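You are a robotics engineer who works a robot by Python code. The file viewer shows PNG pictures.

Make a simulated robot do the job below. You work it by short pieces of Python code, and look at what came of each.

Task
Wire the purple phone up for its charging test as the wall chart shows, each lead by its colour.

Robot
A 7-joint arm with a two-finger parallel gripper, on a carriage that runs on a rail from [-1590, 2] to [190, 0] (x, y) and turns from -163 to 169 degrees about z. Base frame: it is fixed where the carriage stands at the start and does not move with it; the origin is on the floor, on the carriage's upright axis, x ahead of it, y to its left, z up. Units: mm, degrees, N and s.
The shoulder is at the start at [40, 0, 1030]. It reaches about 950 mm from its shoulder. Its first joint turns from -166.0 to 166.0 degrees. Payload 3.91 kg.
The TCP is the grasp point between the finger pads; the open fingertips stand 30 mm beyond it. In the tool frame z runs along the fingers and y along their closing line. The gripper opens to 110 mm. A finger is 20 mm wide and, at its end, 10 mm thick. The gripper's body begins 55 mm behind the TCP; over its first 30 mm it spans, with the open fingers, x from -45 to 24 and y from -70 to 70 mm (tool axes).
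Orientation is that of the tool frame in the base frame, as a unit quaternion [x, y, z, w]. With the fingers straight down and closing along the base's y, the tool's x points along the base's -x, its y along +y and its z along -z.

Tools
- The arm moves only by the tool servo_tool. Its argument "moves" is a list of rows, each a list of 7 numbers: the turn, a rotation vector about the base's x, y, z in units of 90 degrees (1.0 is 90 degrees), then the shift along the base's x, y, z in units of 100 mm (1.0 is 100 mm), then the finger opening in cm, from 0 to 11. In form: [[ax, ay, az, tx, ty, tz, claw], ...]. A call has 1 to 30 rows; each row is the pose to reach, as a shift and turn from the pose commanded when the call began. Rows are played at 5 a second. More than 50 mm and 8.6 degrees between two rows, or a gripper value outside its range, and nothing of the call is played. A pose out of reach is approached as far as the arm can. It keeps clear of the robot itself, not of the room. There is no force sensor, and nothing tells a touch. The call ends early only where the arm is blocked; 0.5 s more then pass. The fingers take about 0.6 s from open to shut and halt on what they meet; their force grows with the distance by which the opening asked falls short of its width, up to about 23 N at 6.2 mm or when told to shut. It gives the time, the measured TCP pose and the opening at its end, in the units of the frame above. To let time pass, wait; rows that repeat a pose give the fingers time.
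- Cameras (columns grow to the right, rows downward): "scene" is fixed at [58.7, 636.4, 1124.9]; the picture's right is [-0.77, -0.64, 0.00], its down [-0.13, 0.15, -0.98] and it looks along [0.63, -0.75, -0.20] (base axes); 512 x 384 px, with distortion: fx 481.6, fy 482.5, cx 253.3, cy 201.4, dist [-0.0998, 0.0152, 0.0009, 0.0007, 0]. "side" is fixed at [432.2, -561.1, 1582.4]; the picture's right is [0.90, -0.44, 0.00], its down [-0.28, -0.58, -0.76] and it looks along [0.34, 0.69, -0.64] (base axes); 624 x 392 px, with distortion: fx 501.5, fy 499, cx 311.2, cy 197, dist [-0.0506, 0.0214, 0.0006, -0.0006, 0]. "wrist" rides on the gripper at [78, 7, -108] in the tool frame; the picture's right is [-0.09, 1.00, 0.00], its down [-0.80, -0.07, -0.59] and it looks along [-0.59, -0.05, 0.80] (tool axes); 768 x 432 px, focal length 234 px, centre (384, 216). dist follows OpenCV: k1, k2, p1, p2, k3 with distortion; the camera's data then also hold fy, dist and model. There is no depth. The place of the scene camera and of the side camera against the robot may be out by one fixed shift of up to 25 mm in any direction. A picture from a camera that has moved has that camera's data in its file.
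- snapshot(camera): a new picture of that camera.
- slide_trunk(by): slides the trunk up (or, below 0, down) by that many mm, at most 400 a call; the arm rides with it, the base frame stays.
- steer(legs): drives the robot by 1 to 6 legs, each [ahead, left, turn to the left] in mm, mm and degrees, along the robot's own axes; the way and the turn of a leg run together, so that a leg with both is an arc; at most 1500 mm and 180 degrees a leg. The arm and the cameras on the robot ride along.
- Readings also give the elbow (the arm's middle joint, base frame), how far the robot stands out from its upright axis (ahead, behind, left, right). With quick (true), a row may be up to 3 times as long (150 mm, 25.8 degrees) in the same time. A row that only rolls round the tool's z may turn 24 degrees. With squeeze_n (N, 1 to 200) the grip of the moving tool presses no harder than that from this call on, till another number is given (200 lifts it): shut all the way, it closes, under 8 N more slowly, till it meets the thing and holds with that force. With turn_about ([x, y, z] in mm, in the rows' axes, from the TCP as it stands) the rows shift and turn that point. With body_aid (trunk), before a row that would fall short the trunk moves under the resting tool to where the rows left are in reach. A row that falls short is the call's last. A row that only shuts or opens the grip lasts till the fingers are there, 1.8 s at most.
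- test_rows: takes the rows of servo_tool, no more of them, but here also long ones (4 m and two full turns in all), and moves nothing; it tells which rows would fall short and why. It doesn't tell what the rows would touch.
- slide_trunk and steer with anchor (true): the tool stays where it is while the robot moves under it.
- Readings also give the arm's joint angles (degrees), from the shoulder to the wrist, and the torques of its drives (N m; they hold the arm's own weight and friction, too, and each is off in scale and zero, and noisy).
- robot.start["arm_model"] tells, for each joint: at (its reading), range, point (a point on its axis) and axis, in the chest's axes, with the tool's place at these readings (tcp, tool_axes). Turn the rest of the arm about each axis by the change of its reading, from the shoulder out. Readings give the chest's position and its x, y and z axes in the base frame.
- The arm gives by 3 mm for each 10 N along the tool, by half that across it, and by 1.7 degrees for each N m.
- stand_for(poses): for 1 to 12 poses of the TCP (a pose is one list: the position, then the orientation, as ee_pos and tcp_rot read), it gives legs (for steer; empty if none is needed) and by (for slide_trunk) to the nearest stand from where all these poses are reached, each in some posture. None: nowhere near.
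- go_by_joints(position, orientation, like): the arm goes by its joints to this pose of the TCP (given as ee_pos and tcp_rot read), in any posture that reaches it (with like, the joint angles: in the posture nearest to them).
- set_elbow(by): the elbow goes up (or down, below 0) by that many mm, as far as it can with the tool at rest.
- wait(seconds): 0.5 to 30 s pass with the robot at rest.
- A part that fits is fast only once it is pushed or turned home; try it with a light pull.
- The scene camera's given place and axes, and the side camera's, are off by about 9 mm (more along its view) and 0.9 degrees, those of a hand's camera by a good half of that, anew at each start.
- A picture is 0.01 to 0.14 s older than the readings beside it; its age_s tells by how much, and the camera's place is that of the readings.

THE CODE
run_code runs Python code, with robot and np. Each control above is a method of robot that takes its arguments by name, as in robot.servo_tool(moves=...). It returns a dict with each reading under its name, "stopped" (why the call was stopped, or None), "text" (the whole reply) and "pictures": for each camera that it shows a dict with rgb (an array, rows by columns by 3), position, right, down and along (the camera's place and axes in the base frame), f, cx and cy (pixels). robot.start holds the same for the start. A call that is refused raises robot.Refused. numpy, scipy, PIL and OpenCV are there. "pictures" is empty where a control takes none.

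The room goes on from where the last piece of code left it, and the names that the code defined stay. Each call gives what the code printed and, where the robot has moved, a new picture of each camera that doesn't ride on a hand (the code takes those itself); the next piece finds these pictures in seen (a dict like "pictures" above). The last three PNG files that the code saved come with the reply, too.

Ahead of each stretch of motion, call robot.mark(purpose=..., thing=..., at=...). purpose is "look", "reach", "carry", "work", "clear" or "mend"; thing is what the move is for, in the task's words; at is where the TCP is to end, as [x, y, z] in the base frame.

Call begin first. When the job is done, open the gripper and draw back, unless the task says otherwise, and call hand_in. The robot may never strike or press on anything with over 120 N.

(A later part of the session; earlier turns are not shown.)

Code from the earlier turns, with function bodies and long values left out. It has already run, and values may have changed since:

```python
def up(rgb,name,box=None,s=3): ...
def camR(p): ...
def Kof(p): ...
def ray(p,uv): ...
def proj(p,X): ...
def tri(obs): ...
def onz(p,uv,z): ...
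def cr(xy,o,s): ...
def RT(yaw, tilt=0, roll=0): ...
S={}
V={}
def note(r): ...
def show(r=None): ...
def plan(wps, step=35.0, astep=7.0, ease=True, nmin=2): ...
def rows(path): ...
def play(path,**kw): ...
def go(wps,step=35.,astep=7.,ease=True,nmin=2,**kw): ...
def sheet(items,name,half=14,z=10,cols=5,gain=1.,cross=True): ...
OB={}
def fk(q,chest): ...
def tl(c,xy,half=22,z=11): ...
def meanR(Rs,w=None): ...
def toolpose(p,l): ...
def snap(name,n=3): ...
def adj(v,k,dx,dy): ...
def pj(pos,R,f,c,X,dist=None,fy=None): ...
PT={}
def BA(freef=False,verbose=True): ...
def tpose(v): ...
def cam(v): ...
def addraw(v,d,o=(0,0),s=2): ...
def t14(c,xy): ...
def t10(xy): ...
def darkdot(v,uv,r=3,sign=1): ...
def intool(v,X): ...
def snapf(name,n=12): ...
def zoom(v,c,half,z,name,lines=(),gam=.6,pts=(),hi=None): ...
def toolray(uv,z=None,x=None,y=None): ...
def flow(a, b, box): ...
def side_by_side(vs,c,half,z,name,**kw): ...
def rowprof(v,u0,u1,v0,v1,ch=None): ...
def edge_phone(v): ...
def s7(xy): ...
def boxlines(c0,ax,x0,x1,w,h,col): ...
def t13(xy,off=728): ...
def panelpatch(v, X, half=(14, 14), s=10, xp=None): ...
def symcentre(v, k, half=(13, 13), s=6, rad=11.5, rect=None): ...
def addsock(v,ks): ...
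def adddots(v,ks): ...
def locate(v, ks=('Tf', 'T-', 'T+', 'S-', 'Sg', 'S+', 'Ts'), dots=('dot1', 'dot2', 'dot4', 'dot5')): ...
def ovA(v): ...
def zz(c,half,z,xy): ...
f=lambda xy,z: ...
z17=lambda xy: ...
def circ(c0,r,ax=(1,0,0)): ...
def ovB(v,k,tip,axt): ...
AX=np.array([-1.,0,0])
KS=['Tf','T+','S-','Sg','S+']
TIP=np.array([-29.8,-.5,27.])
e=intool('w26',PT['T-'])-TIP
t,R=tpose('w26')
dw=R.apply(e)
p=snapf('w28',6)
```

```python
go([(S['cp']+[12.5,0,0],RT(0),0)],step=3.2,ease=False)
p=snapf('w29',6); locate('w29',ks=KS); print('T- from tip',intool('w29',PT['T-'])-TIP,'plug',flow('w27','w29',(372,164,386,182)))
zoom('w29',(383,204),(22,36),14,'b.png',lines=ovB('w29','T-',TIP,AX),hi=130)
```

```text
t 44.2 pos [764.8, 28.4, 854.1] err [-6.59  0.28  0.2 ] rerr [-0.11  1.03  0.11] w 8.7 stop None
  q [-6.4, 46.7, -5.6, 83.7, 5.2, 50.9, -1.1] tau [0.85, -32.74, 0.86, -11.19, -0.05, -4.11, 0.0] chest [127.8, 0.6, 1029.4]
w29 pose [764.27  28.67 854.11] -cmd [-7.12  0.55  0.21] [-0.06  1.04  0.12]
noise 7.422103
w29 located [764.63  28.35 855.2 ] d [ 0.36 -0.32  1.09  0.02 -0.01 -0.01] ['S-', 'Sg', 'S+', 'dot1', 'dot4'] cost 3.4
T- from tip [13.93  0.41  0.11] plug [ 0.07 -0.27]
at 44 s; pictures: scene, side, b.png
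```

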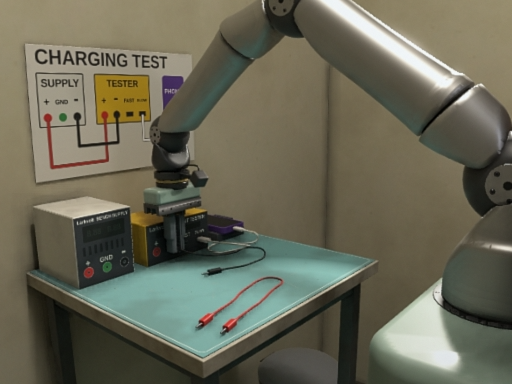

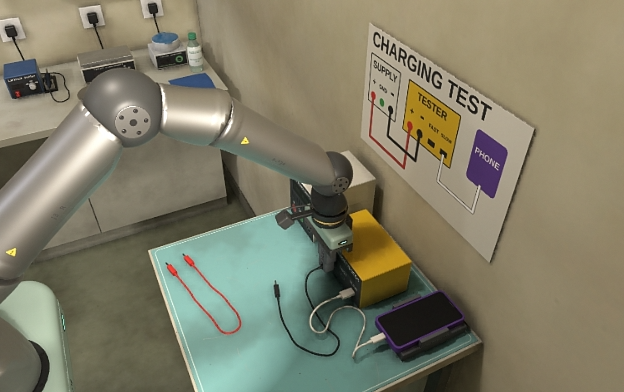

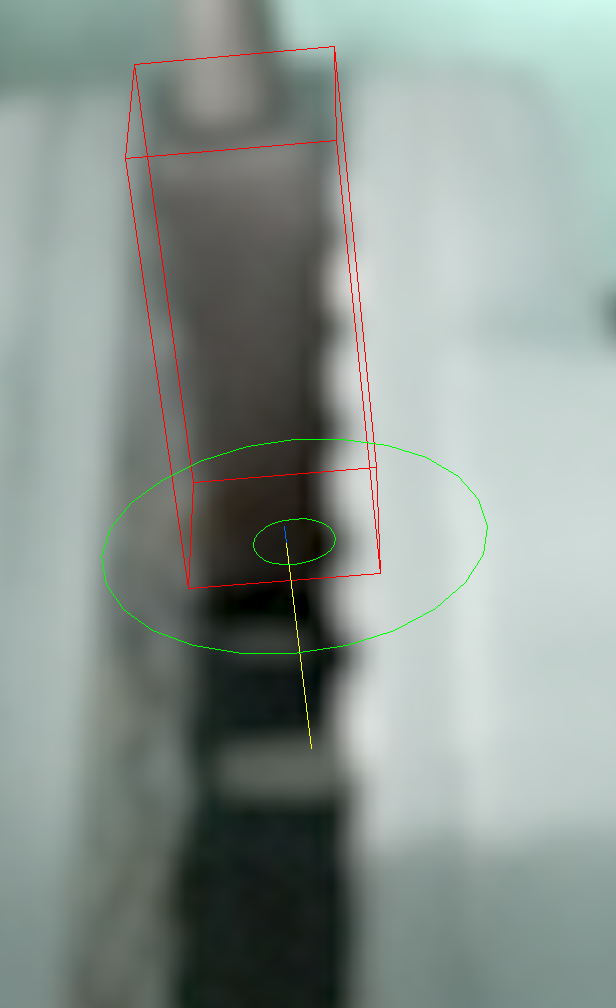

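```python
robot.mark(purpose='work',thing='black lead, light pull at the tester',at=[762.5,28.3,855])
go([(np.array([762.5,28.2,854.2]),RT(0),0)],step=4.5,ease=False)
p=snapf('w30',6); locate('w30',ks=KS); print('T- from tip',intool('w30',PT['T-'])-TIP,'plug',flow('w29','w30',(372,164,386,182)),'label',flow('w29','w30',(377,217,386,228)))
side_by_side(['w29','w30'],(382,200),(24,36),14,'a.png',hi=130)
```

```text
t 45.0 pos [763.9, 27.6, 854.7] err [ 1.4 -0.6  0.5] rerr [ 0.   -0.23  0.23] w 8.7 stop None
  q [-6.4, 45.8, -5.6, 85.4, 5.3, 48.9, -1.2] tau [1.14, -32.71, 0.54, -4.53, -0.38, 0.61, 0.04] chest [129.9, 0.4, 1028.7]
w30 pose [763.78  28.35 854.61] -cmd [1.28 0.15 0.41] [ 0.04 -0.17  0.23]
noise 4.884413
w30 located [764.    28.19 854.85] d [ 0.23 -0.16  0.23 -0.01 -0.   -0.04] ['S-', 'Sg', 'S+', 'dot1', 'dot4'] cost 1.0
T- from tip [13.87  0.51  0.08] plug [ 0.06 -0.06] label [0.17 0.25]
at 45 s; pictures: scene, side, a.png
```

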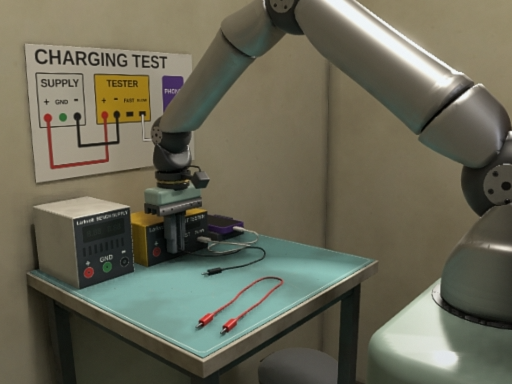

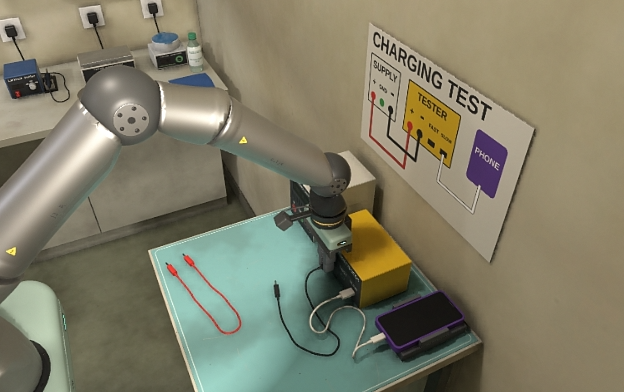

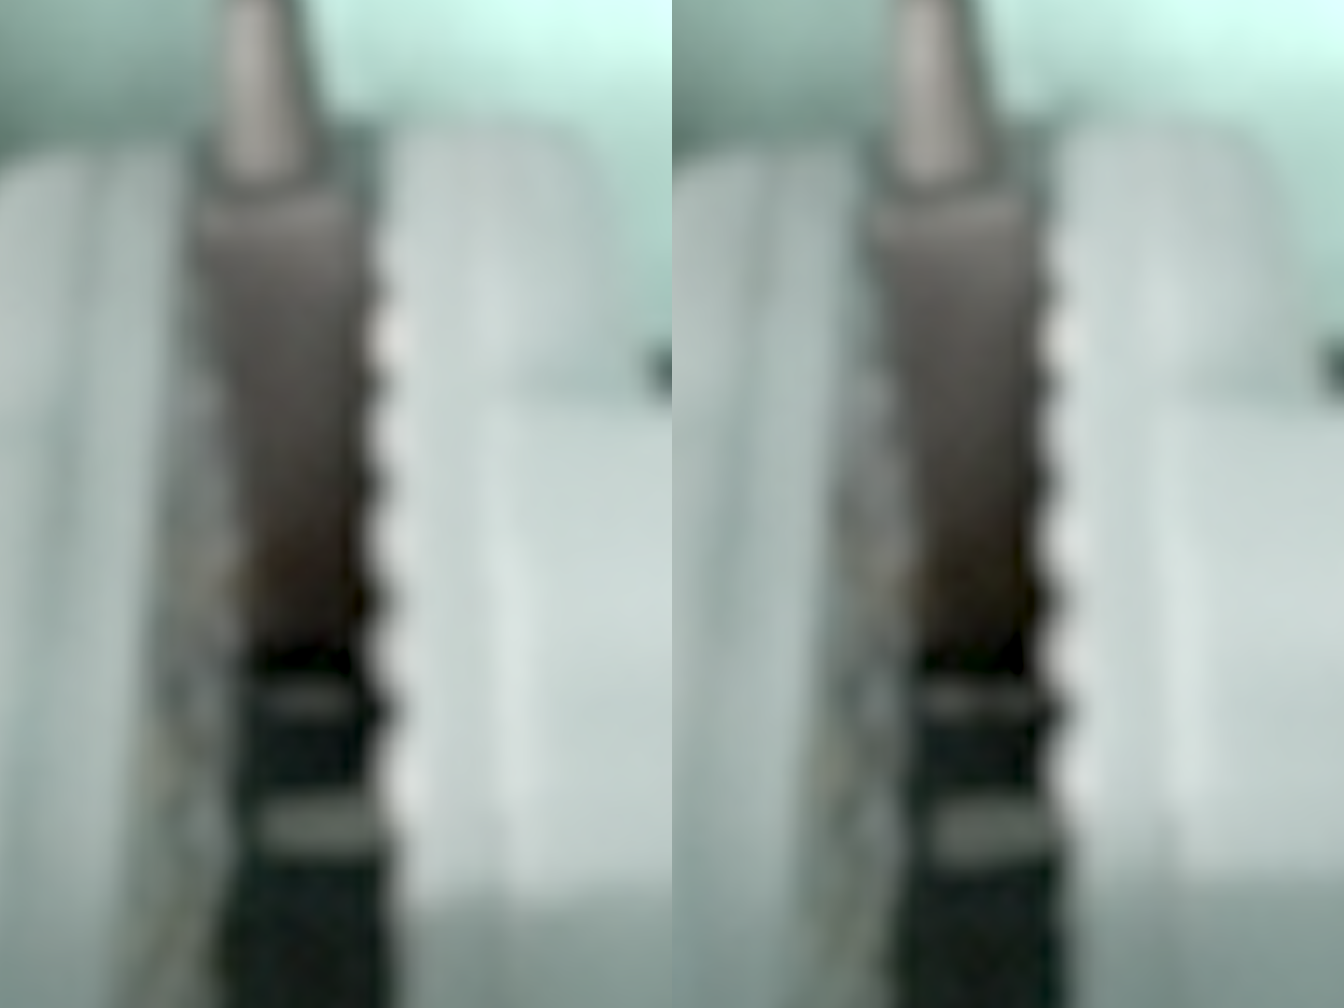

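```python
V['side30']=seen['side'];V['scene30']=seen['scene']
up(V['w30']['rgb'],'a.png',None,2)
zoom('w26',(368,30),(55,24),13,'b.png',gam=.8)
zoom('side30',(277,290),(20,20),22,'c.png',gam=.8)
```

```text
at 45 s; pictures: a.png, b.png, c.png
```

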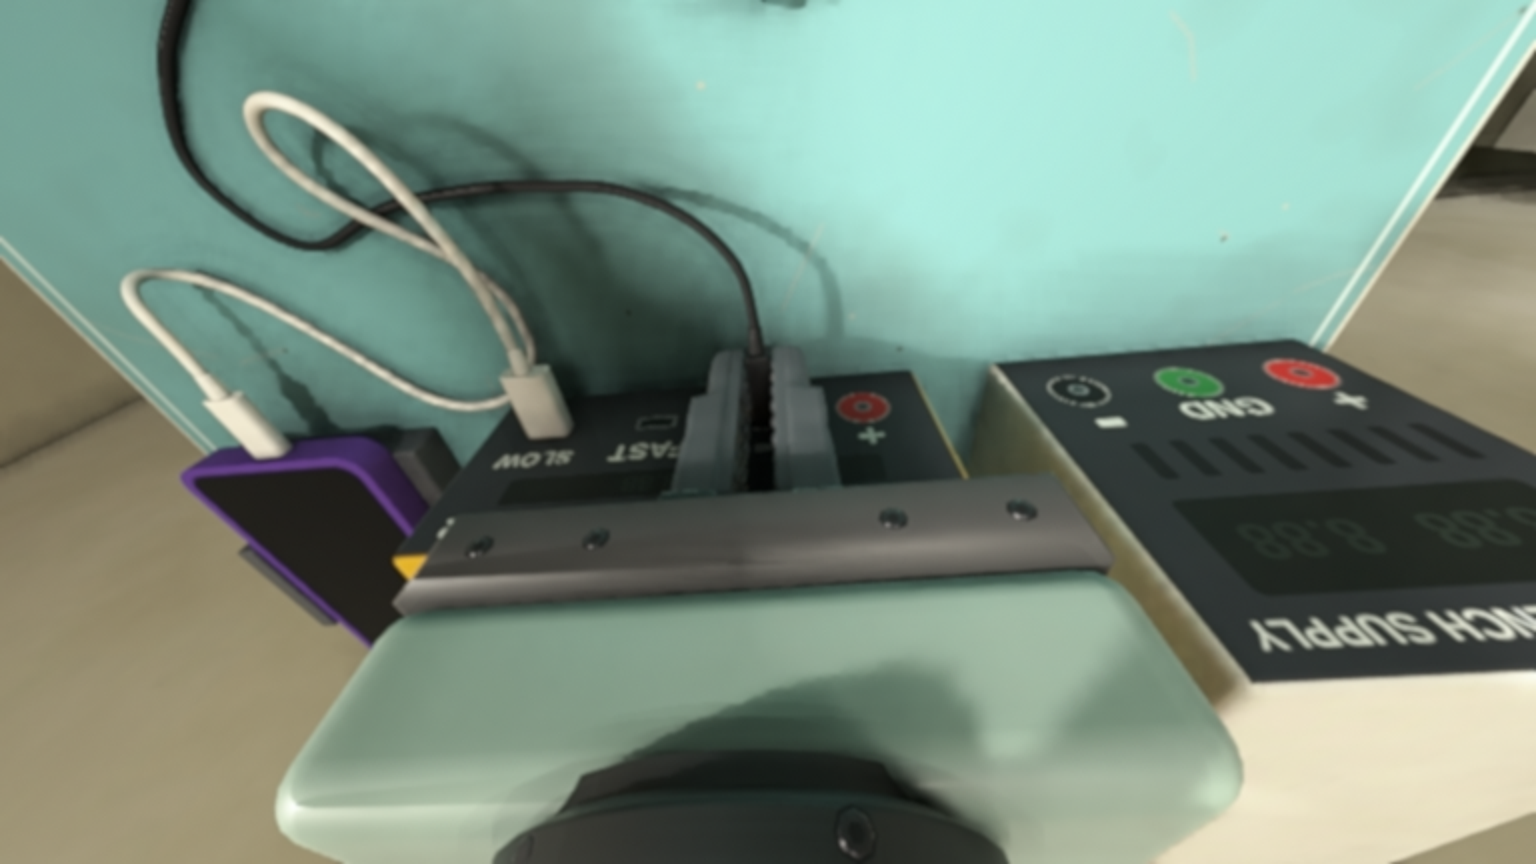

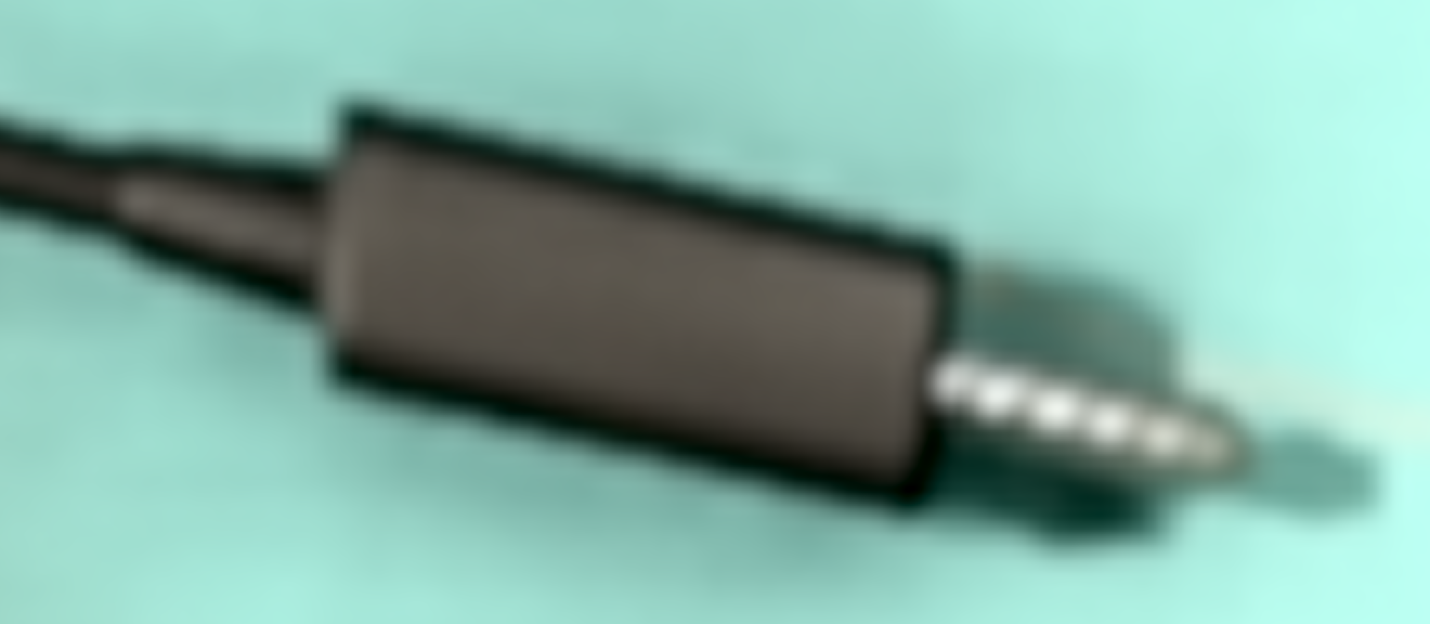

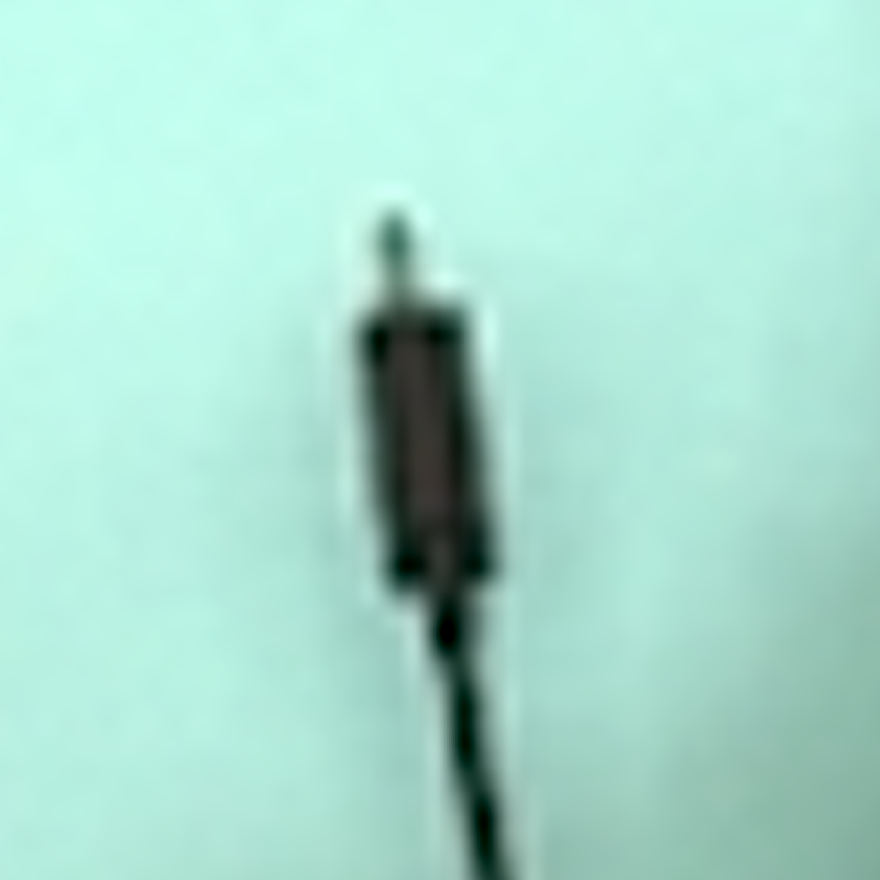

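```python
c=cam('w26');f=lambda xy,z:onz(c,zz((368,30),(55,24),13,xy),z)
tip=f((1252,458),805.6);boot=f((112,190),805.6);Fm=(f((960,245),810.6)+f((918,512),810.6))/2;Rm=(f((343,98),810.6)+f((330,382),810.6))/2
print(tip,boot,Fm,Rm,np.linalg.norm(Fm-Rm),np.linalg.norm((tip-Fm)[:2]),np.linalg.norm(f((960,245),810.6)-f((918,512),810.6)))
print(tri([(c,zz((368,30),(55,24),13,(1252,458))),(cam('side30'),zz((277,290),(20,20),22,(393,207)))]))
d=tip-boot;yaw=np.degrees(np.arctan2(d[1],d[0]));u=d/np.linalg.norm(d);print(yaw)
TILT=24
G=np.array([Fm[0],Fm[1],834.])-26.7*u;print(G)
Rg=RT(yaw,TILT); pre=G+[0,0,40]-14*u
S0=dict(S)
path=plan([((758,28,880),RT(2),28),((705,18,897),RT(40,12),28),(pre,Rg,28)],step=30,astep=7.8)
print(robot.test_rows(moves=rows(path+[(G,Rg,28),(np.array([690,90,880.]),RT(35,TILT),0),(np.array([755,141.5,856.]),RT(0,TILT),0)]))['text'])
robot.mark(purpose='clear',thing='black lead, first plug',at=[758,28,880])
play([(np.array([763.8,28.2,854.6]),RT(0),26.)])
robot.mark(purpose='reach',thing='black lead, second plug',at=[float(x) for x in G])
go([((758,28,880),RT(2),26),((705,15,897),RT(40,12),28),(pre,Rg,28)],step=30,astep=7.8)
p=snapf('w31',6); up(p['rgb'],'a.png',None,2); up(p['rgb'],'b.png',(324,110,444,220),10)
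```

```text
[663.28  54.09 805.6 ] [649.71   6.56 805.6 ] [659.4   40.59 810.6 ] [652.58  16.31 810.6 ] 25.2181305394853 14.050268226247123 9.069377763336046
(array([663.14,  53.84, 808.95]), array([0.12, 0.12]))
74.06129700546849
[652.07  14.92 834.  ]
every row is in reach
t 45.7 pos [763.7, 27.5, 854.8] err [-0.1 -0.7  0.2] rerr [ 0.   -0.23  0.23] w 26.2 stop None
  q [-6.4, 45.8, -5.5, 85.3, 5.3, 48.9, -1.2] tau [0.22, -31.82, 0.94, -5.83, -0.19, 0.09, 0.01] chest [129.4, 0.3, 1028.8]
t 48.6 pos [649.5, 2.3, 875.6] err [1.27 0.85 1.6 ] rerr [-0.13 -0.24 -0.07] w 28.2 stop None
  q [36.5, 35.3, 33.2, 114.6, 10.1, 31.9, -91.5] tau [0.31, -23.15, 4.51, -4.28, -0.04, 0.15, 0.08] chest [130.1, 0.0, 1030.2]
w31 pose [649.21   1.6  874.82] -cmd [0.99 0.14 0.82] [-0.13 -0.12 -0.07]
noise 8.734788
at 49 s; pictures: scene, side, a.png, b.png
```

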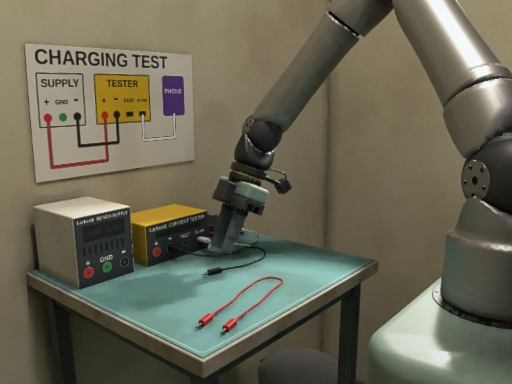

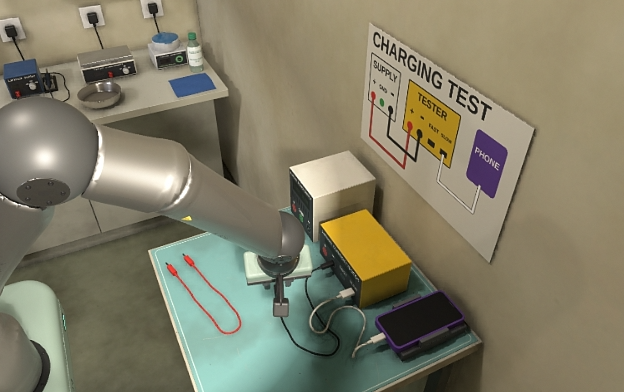

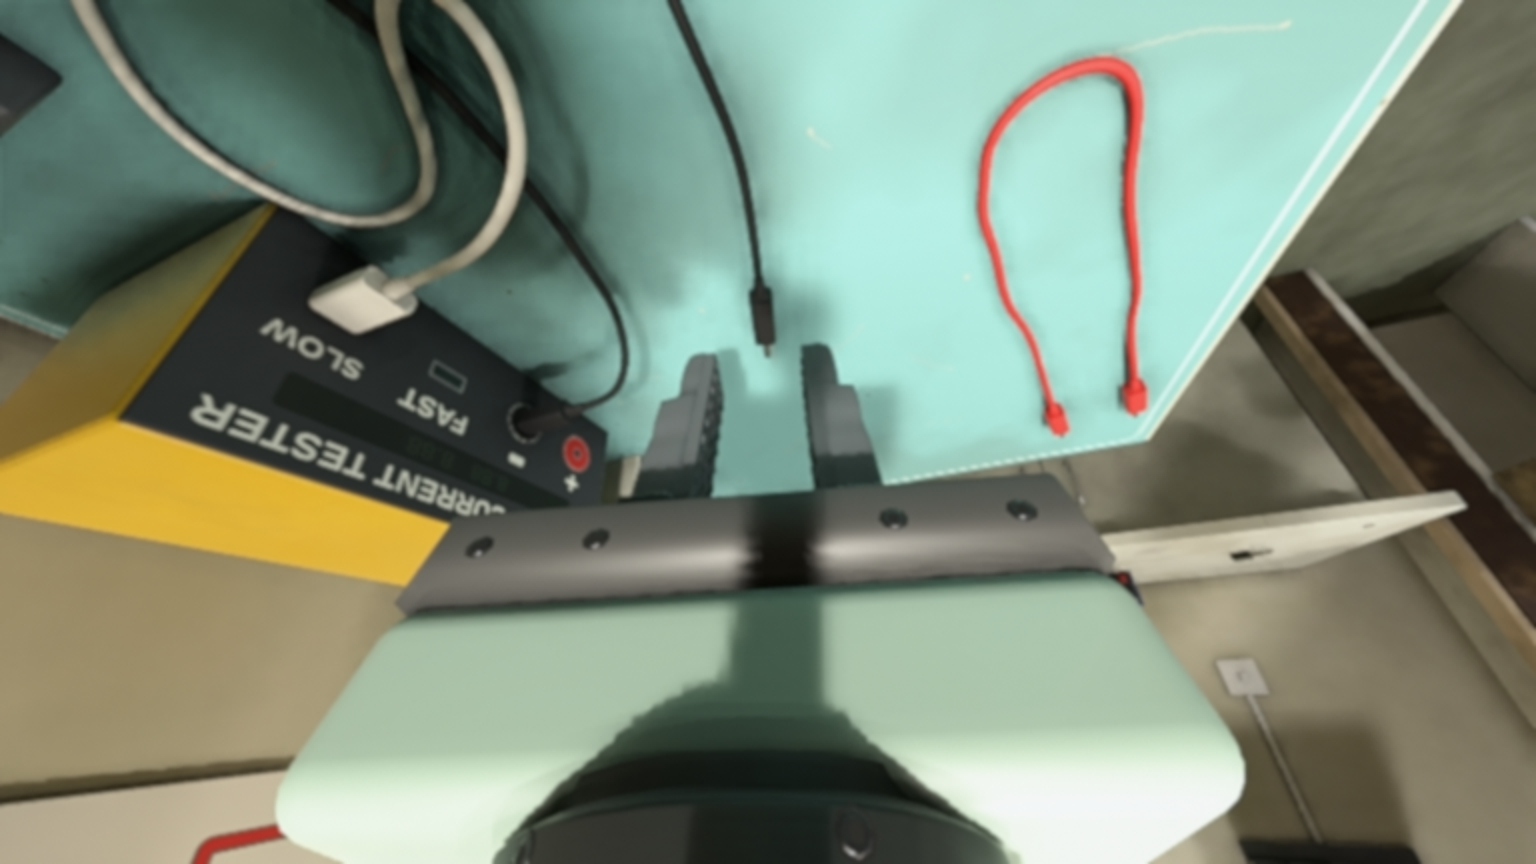

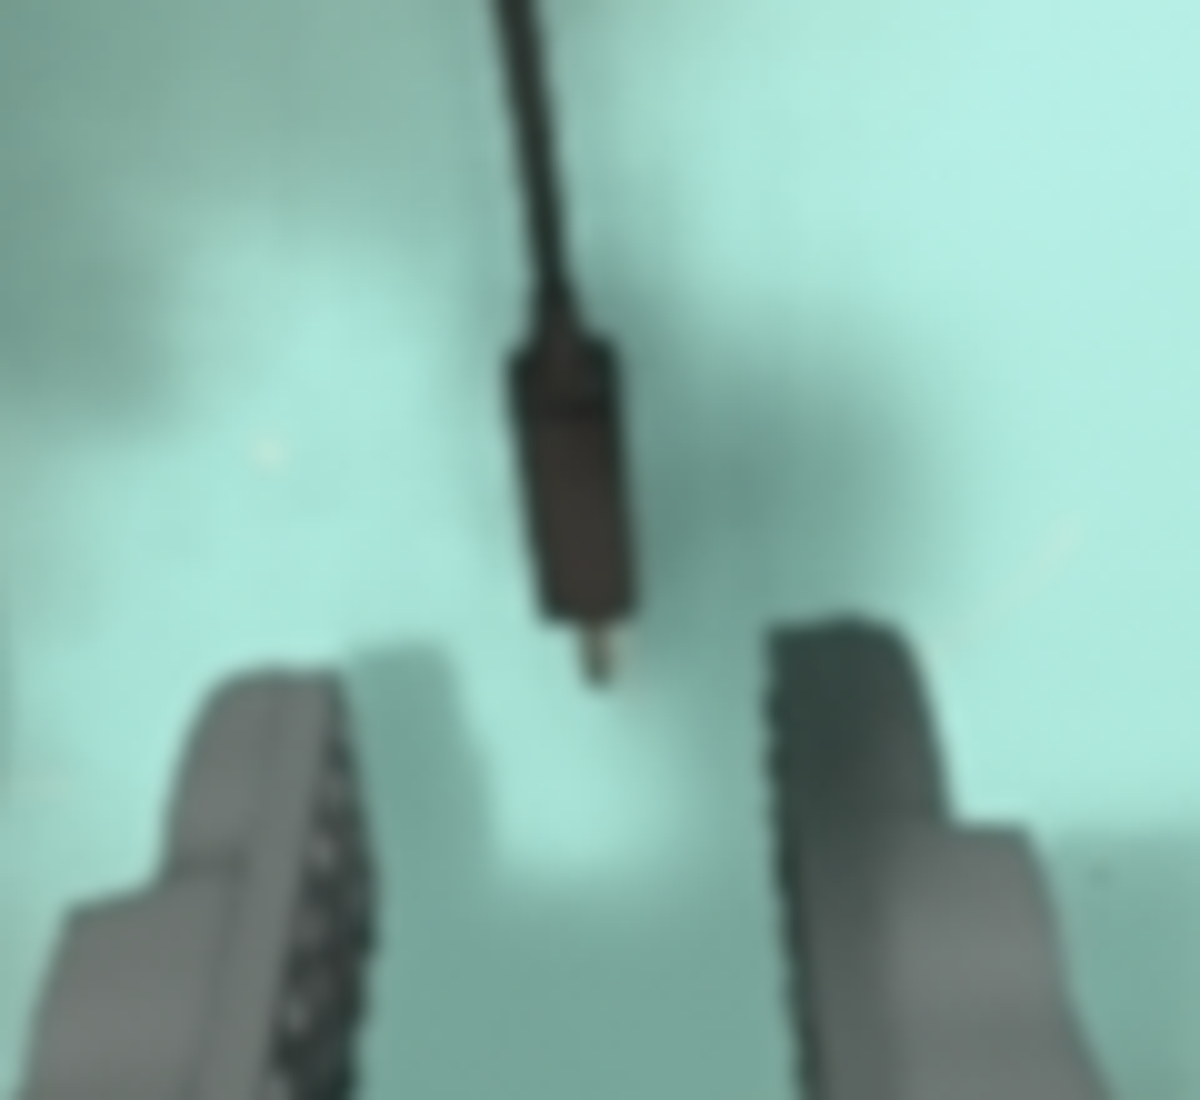

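```python
addsock('w31',['Tf','T+']); adddots('w31',['dot4','dot2']); addraw('w31',{'table+':(1149,440),'tes_tf-':(116,417)})
addsock('w26',['T+','S-','Sg','S+']); adddots('w26',['dot1','dot2','dot4','dot5']); addsock('w30',['Tf','T+','S-','Sg','S+']); adddots('w30',['dot1','dot4']); addsock('w23',['Tf','T+']); adddots('w23',['dot1','dot4'])
sheet([(v,uv,k) for (v,k),uv in OB.items() if v=='w31'],'a.png',half=14,z=9,cols=6,gain='auto')
BA(verbose=False)
for k in('port','Ts','Tf','T-','T+','S-','Sg','S+','dot1','dot2','dot4'): print(k,PT[k])
c=cam('w31');c26=cam('w26');z26=lambda xy:zz((368,30),(55,24),13,xy);t31=lambda xy:cr(xy,(324,110),10)
print('tip',tri([(c,t31((600,684))),(c26,z26((1252,458)))]))
print('front top',tri([(c,t31((590,620))),(c26,z26((940,380)))]))
print('rear top',tri([(c,t31((568,408))),(c26,z26((338,240)))]))
print('boot',tri([(c,t31((553,275))),(c26,z26((112,190)))]))
print(tpose('w31')[0])
zoom('w31',(272,210),(36,24),16,'b.png',hi=110)
```

```text
w31 Tf [223.76 188.04] 0.94 [0.   0.   0.67] [0. 0.]
w31 T+ [287.97 226.59] 0.89 [ 0.   -0.25  0.67] [0. 0.]
w26 T+ [429.01 223.63] 0.93 [ 0.   -0.17  0.08] [0. 0.]
w26 S- [529.68 216.22] 0.81 [ 0.   -0.08  0.08] [0. 0.]
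w26 Sg [580.97 212.69] 0.78 [ 0.   -0.17  0.25] [0. 0.]
w26 S+ [633.55 208.73] 0.96 [ 0.    0.08 -0.08] [0. 0.]
w30 Tf [327.78 210.63] 0.87 [0.   0.08 0.  ] [0. 0.]
w30 T+ [431.26 202.86] 0.74 [ 0.    0.17 -0.25] [0. 0.]
w30 S- [538.52 194.64] 0.9 [ 0.   -0.08  0.  ] [0. 0.]
w30 Sg [593.45 190.45] 0.87 [0. 0. 0.] [0. 0.]
w30 S+ [649.78 186.18] 0.95 [ 0.    0.17 -0.08] [0. 0.]
w23 Tf [265.8  134.56] 0.79 [0.   0.08 0.08] [0. 0.]
w23 T+ [289.97 222.98] 0.83 [ 0.   -0.25  0.17] [0. 0.]
cost 1191.7931263273335 n 518 he [ 5.23  2.51 -8.76 -0.06  0.    0.51] sd [0.35 0.23 0.7  0.09 0.07 0.07] extra [ 0.03 -0.49  0.67 -0.07]
scene [-10.77   2.42  -0.49  -0.62  -0.02   0.3 ] side [  3.82 -11.32   2.88   0.09   0.02  -0.03]
big: [('scene', 'tes_tf+', [-1.8, 0.1]), ('scene', 'blkB', [-0.7, -1.0]), ('side', 'tes_bf-', [-0.8, 1.0]), ('w2', 'table+', [1.7, -0.3]), ('w2', 'redA', [-0.9, -0.7]), ('w2', 'redB', [-0.7, -1.0]), ('w26', 'dot2', [-2.2, -287.0])]
port [ 780.07 -165.64  827.12]
Ts [779.65 -53.48 827.96]
Tf [779.72 -12.65 828.04]
T- [780.23  28.48 827.79]
T+ [780.35  64.67 827.74]
S- [780.41 141.87 827.64]
Sg [780.49 179.96 827.68]
S+ [780.61 218.42 827.55]
dot1 [772.08  83.77 800.51]
dot2 [626.26 115.74 800.49]
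dot4 [746.67 -21.05 801.32]
tip (array([663.1 ,  53.29, 806.91]), array([0.33, 0.33]))
front top (array([659.19,  39.92, 810.77]), array([0.28, 0.28]))
rear top (array([652.04,  15.63, 810.23]), array([0.05, 0.05]))
boot (array([649.34,   5.95, 806.25]), array([0.06, 0.06]))
[649.18   1.47 874.56]
at 49 s; pictures: a.png, b.png
```

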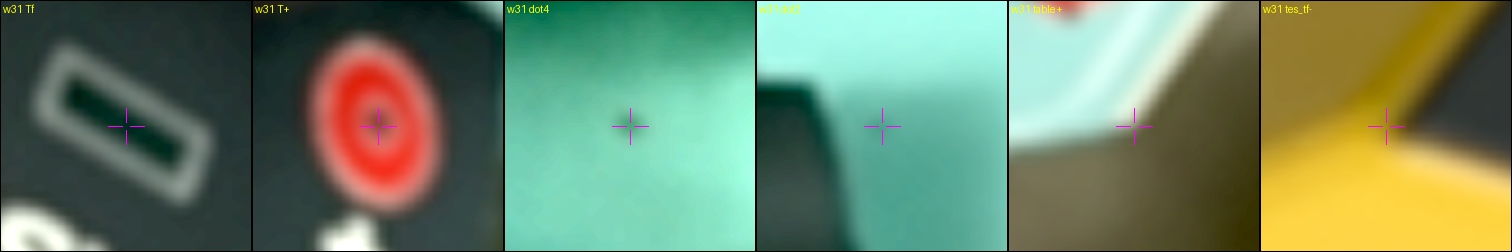

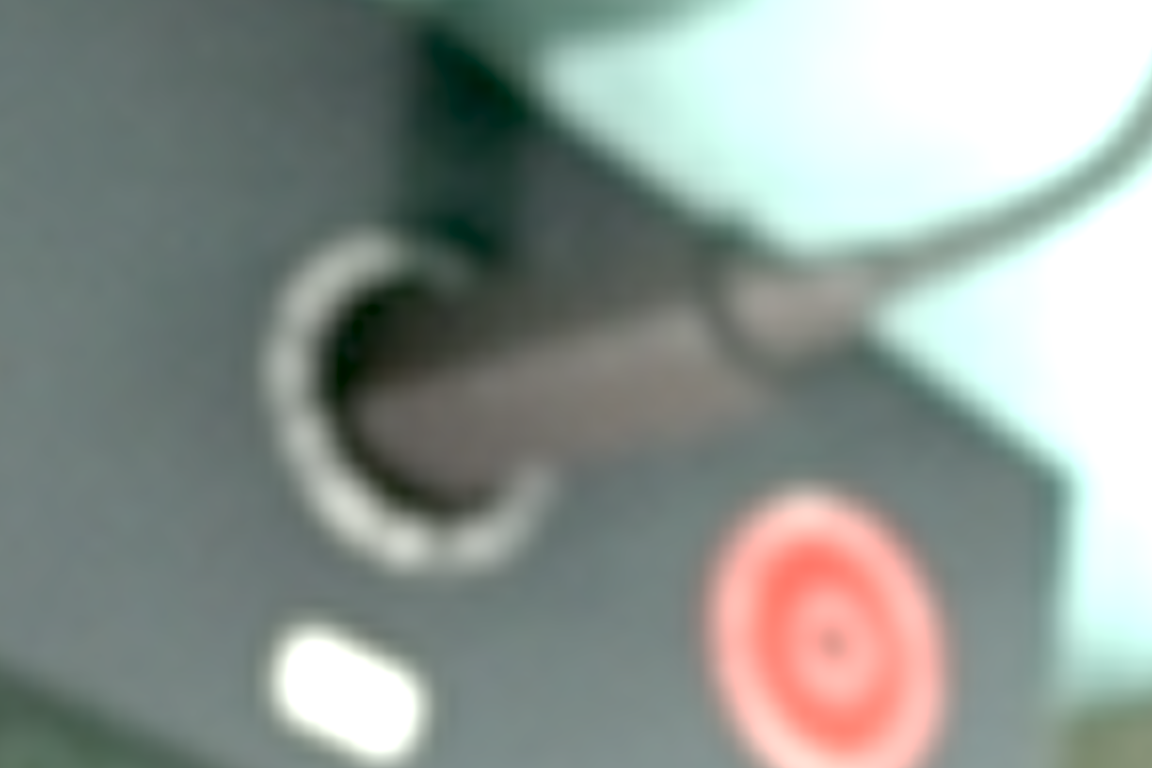

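```python
del OB[('w26','dot2')]; print(OB[('w31','dot2')])
BA(verbose=False)
Fm=np.array([659.2,40.1,805.7]);u=np.array([np.cos(np.radians(73.9)),np.sin(np.radians(73.9)),0]);Rg=RT(73.9,TILT)
G=Fm-26.7*u+[0,0,28.3]; print(G)
robot.mark(purpose='reach',thing='black lead, second plug',at=[float(x) for x in G])
go([(G+[-.4,0,13]-2*u,Rg,27),(G+[-.4,0,-.6],Rg,26)],step=14)
p=snapf('w32',6); locate('w32',ks=['Tf','T+'],dots=('dot4',))
print('front',intool('w32',Fm),'tip',intool('w32',Fm+14*u))
zoom('w32',(382,190),(30,38),12,'a.png',gam=.7)
```

```text
(np.float64(433.81272425782885), np.float64(196.93796515867226))
cost 31.837589915379752 n 516 he [ 5.23  2.58 -8.81 -0.05 -0.02  0.53] sd [0.34 0.23 0.7  0.09 0.07 0.07] extra [ 0.01 -0.49  0.69 -0.05]
scene [-10.28   0.51  -0.67  -0.65  -0.07   0.39] side [  3.07 -10.7    3.28   0.06   0.07  -0.03]
big: [('scene', 'tes_tf+', [-1.9, 0.1]), ('scene', 'blkB', [-0.6, -1.0]), ('side', 'tes_bf-', [-0.8, 1.0]), ('w2', 'table+', [1.6, -0.3]), ('w2', 'redA', [-0.9, -0.7]), ('w2', 'redB', [-0.8, -1.1])]
[651.8   14.45 834.  ]
t 50.0 pos [654.1, 15.2, 833.9] err [2.7  0.75 0.5 ] rerr [-0.13 -0.27  0.25] w 25.8 stop None
  q [33.6, 40.4, 31.6, 114.3, 8.7, 26.8, -90.8] tau [0.21, -25.93, 5.18, -3.59, 0.06, 0.08, 0.05] chest [130.0, -0.2, 1030.2]
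w32 pose [653.68  14.89 834.79] -cmd [2.28 0.44 1.39] [-0.08 -0.18  0.27]
noise 4.2247353
w32 located [653.59  14.23 834.11] d [-0.08 -0.66 -0.68  0.01  0.03 -0.04] ['Tf', 'dot4'] cost 2.4
front [-12.6    1.76  36.69] tip [-25.39   1.7   42.38]
at 50 s; pictures: scene, side, a.png
```

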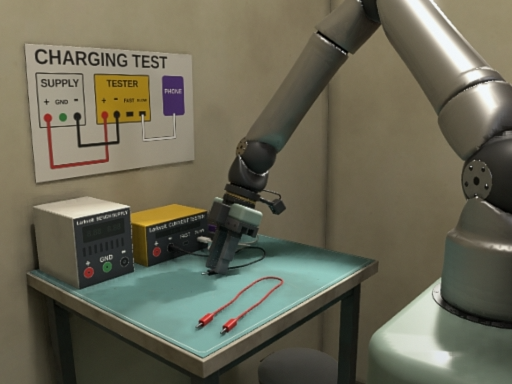

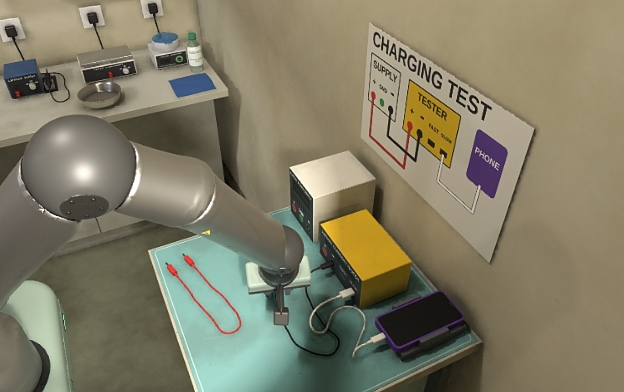

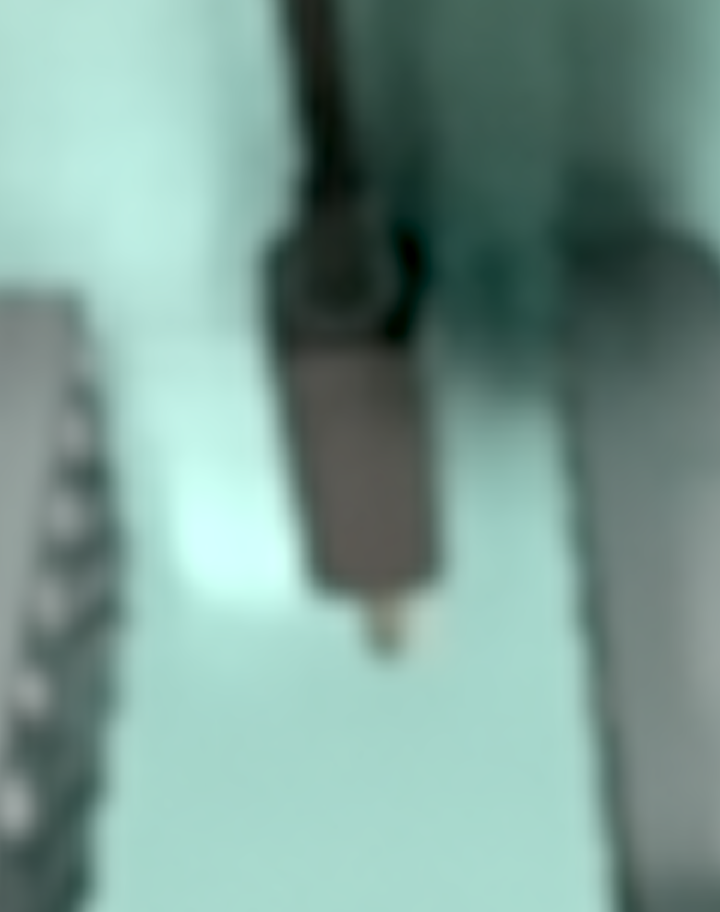

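```python
play([(S['cp']+Rg.apply([0,1.5,0]),Rg,0.)])
p=snapf('w33',8); locate('w33',ks=['Tf','T+'],dots=('dot4',))
print('front',intool('w33',Fm),'tip',intool('w33',Fm+14*u))
side_by_side(['w32','w33'],(382,190),(24,30),15,'a.png',gam=.7)
```

```text
t 50.7 pos [650.6, 16.0, 834.0] err [0.65 1.14 0.6 ] rerr [-0.13 -0.27  0.25] w 8.7 stop None
  q [33.7, 40.2, 31.7, 114.8, 8.8, 26.5, -90.8] tau [0.3, -25.43, 5.06, -3.67, 0.04, 0.1, 0.04] chest [130.0, -0.2, 1030.2]
w33 pose [650.8   15.64 833.51] -cmd [0.85 0.78 0.11] [-0.1  -0.14  0.17]
noise 7.1554885
w33 located [651.22  15.28 834.  ] d [ 0.42 -0.36  0.49 -0.01 -0.03 -0.02] ['Tf', 'dot4'] cost 1.4
front [-12.32  -0.76  36.44] tip [-25.12  -0.8   42.12]
at 51 s; pictures: scene, side, a.png
```

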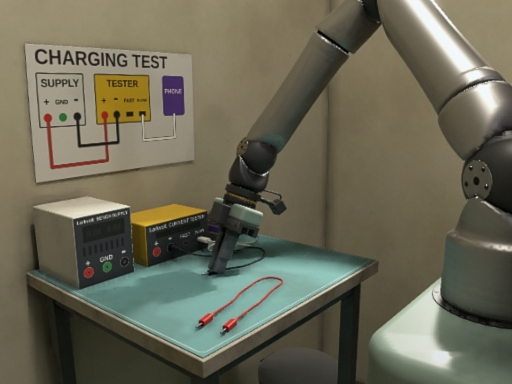

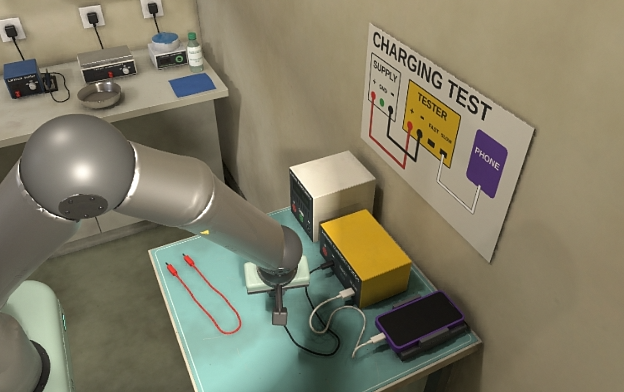

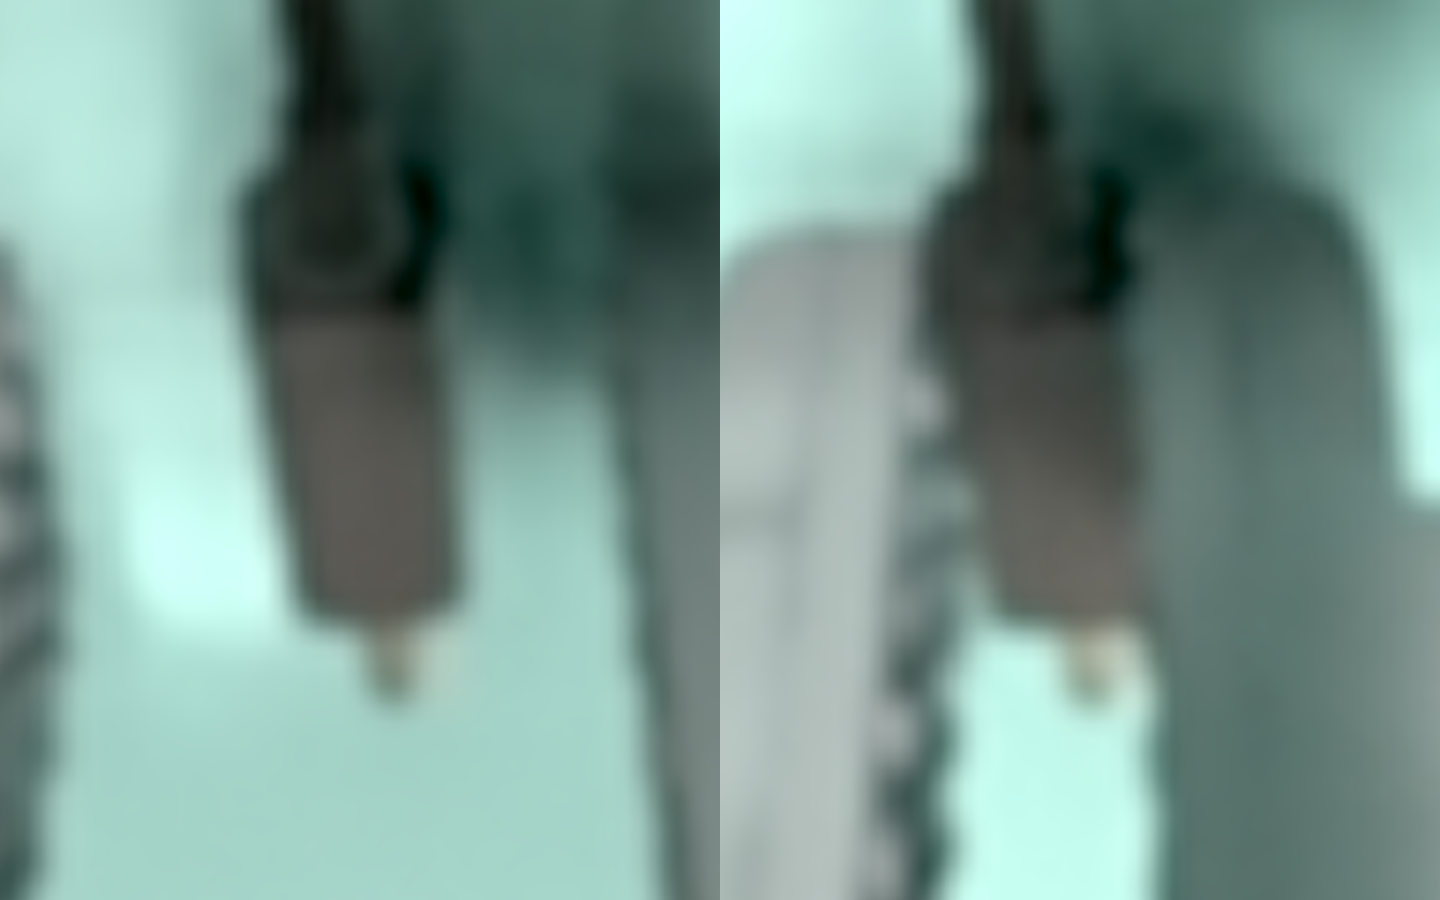

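```python
print(toolray(zz((382,190),(24,30),15,(1092-720,690)),x=-24),toolray(zz((382,190),(24,30),15,(1092-720,690)),z=41.6))
TIP=np.array([-25.2,0.0,42.2]);AX=RT(0,TILT).inv().apply([1,0,0]);Ri=RT(0,TILT)
Pi=PT['S-']-Ri.apply(TIP)-[7,0,0];print(Pi)
robot.mark(purpose='carry',thing='black lead to the supply minus socket',at=[float(x) for x in Pi])
go([((653,22,858),RT(72,TILT),0),((672,85,876),RT(42,TILT),0),((708,132,865),RT(10,TILT),0),(Pi+[0,-.3,-.3],Ri,0)],step=26,astep=7)
KS=['Tf','T+','Sg','S+']
p=snapf('w34',10); locate('w34',ks=KS,dots=('dot1','dot4')); print('S- from tip',tpose('w34')[1].apply(intool('w34',PT['S-'])-TIP))
up(p['rgb'],'a.png',None,2); zoom('w34',(383,196),(26,34),15,'b.png',lines=ovB('w34','S-',TIP,AX),hi=130)
```

```text
[-24.    -0.28  39.82] [-25.21  -0.39  41.6 ]
[733.09 141.6  856.28]
t 53.9 pos [733.1, 139.7, 856.7] err [ 0.01 -1.6   0.72] rerr [-0.14 -0.24  0.09] w 8.7 stop None
  q [-33.9, 38.8, -22.7, 107.2, 26.9, 14.3, -6.3] tau [0.43, -28.36, -0.72, -4.56, -0.13, -0.46, -0.01] chest [130.0, -0.1, 1030.2]
w34 pose [733.3  139.64 856.92] -cmd [ 0.21 -1.66  0.94] [-0.05 -0.21  0.12]
noise 7.422602
w34 located [732.72 140.3  857.04] d [-0.58  0.66  0.12  0.01  0.01 -0.02] ['Tf', 'T+', 'S+', 'dot1', 'dot4'] cost 2.5
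S- from tip [ 7.27  1.24 -0.9 ]
at 54 s; pictures: scene, side, a.png, b.png
```

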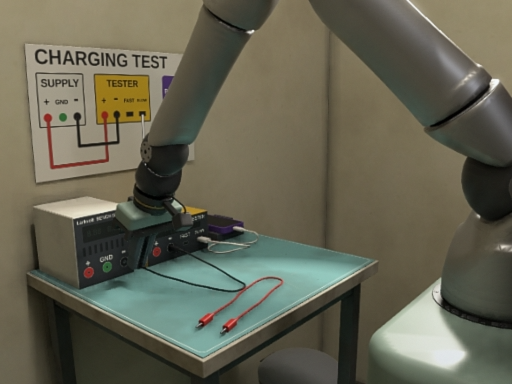

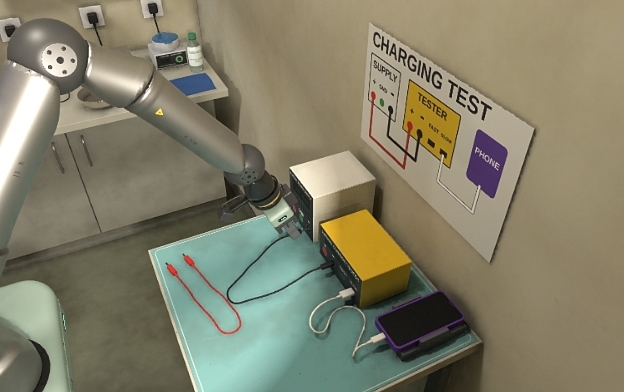

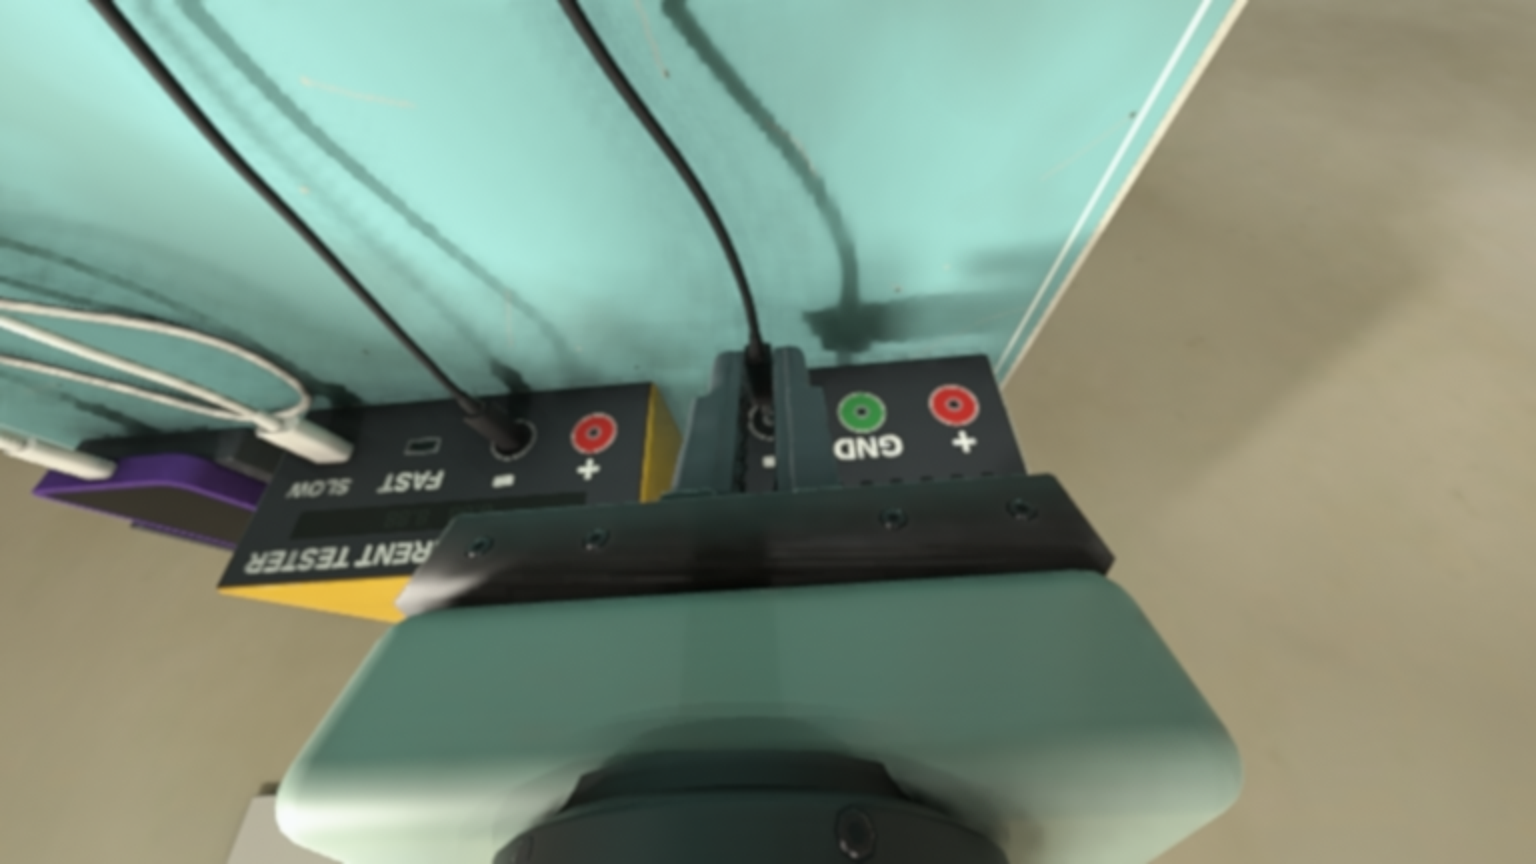

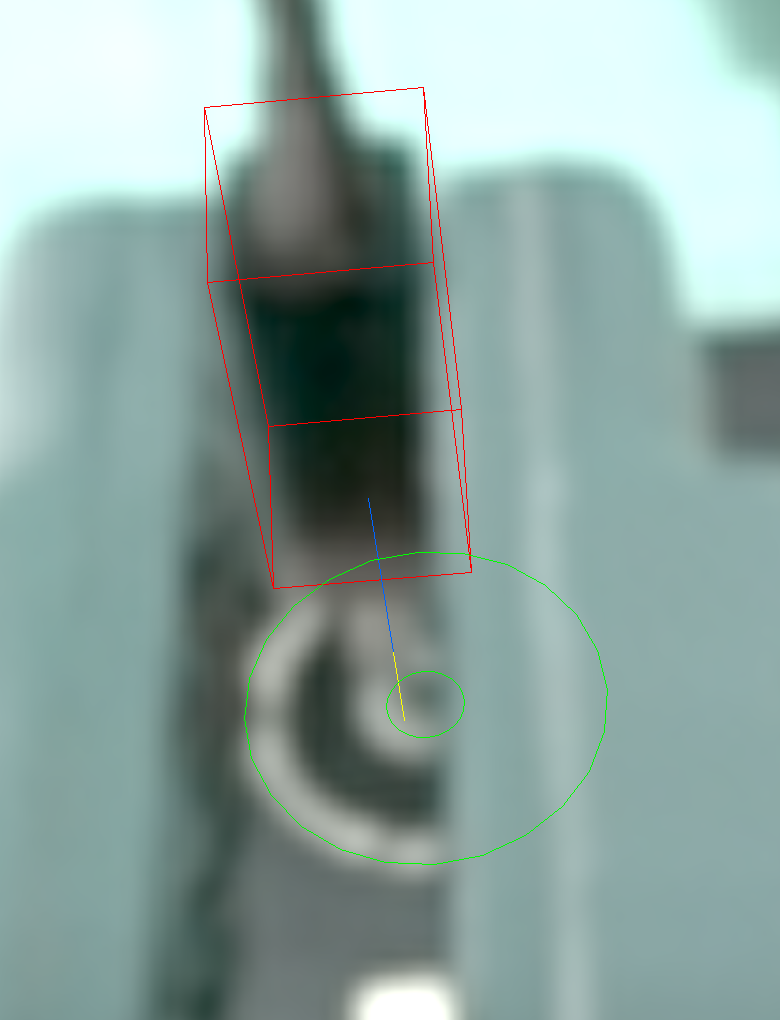

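```python
TIP[1]=-.35
def off(v,k): return tpose(v)[1].apply(intool(v,PT[k])-TIP)
dw=off('w34','S-');print(dw)
robot.mark(purpose='work',thing='black lead into the supply minus socket',at=[754,142,856])
go([(S['cp']+[dw[0]-1.8,dw[1]*.8,dw[2]],Ri,0)],step=2.5,ease=False)
p=snapf('w35',10); locate('w35',ks=KS,dots=('dot1','dot4')); print('S- from tip',off('w35','S-'))
zoom('w35',(383,196),(26,34),15,'b.png',lines=ovB('w35','S-',TIP,AX),hi=130)
```

```text
[ 7.27  1.59 -0.9 ]
t 54.8 pos [738.0, 142.0, 854.5] err [-0.56 -0.58 -0.58] rerr [-0.16 -0.24  0.2 ] w 8.7 stop None
  q [-33.9, 39.6, -22.8, 106.0, 26.9, 14.8, -6.0] tau [0.38, -28.41, -0.7, -4.57, -0.11, -0.45, -0.03] chest [130.0, -0.2, 1030.2]
w35 pose [738.22 141.98 854.87] -cmd [-0.33 -0.59 -0.21] [-0.12 -0.15  0.21]
noise 6.57277
w35 located [737.83 142.74 855.51] d [-0.4   0.76  0.65  0.03 -0.01 -0.03] ['Tf', 'T+', 'S+', 'dot1', 'dot4'] cost 3.8
S- from tip [ 2.18 -0.87  0.66]
at 55 s; pictures: scene, side, b.png
```

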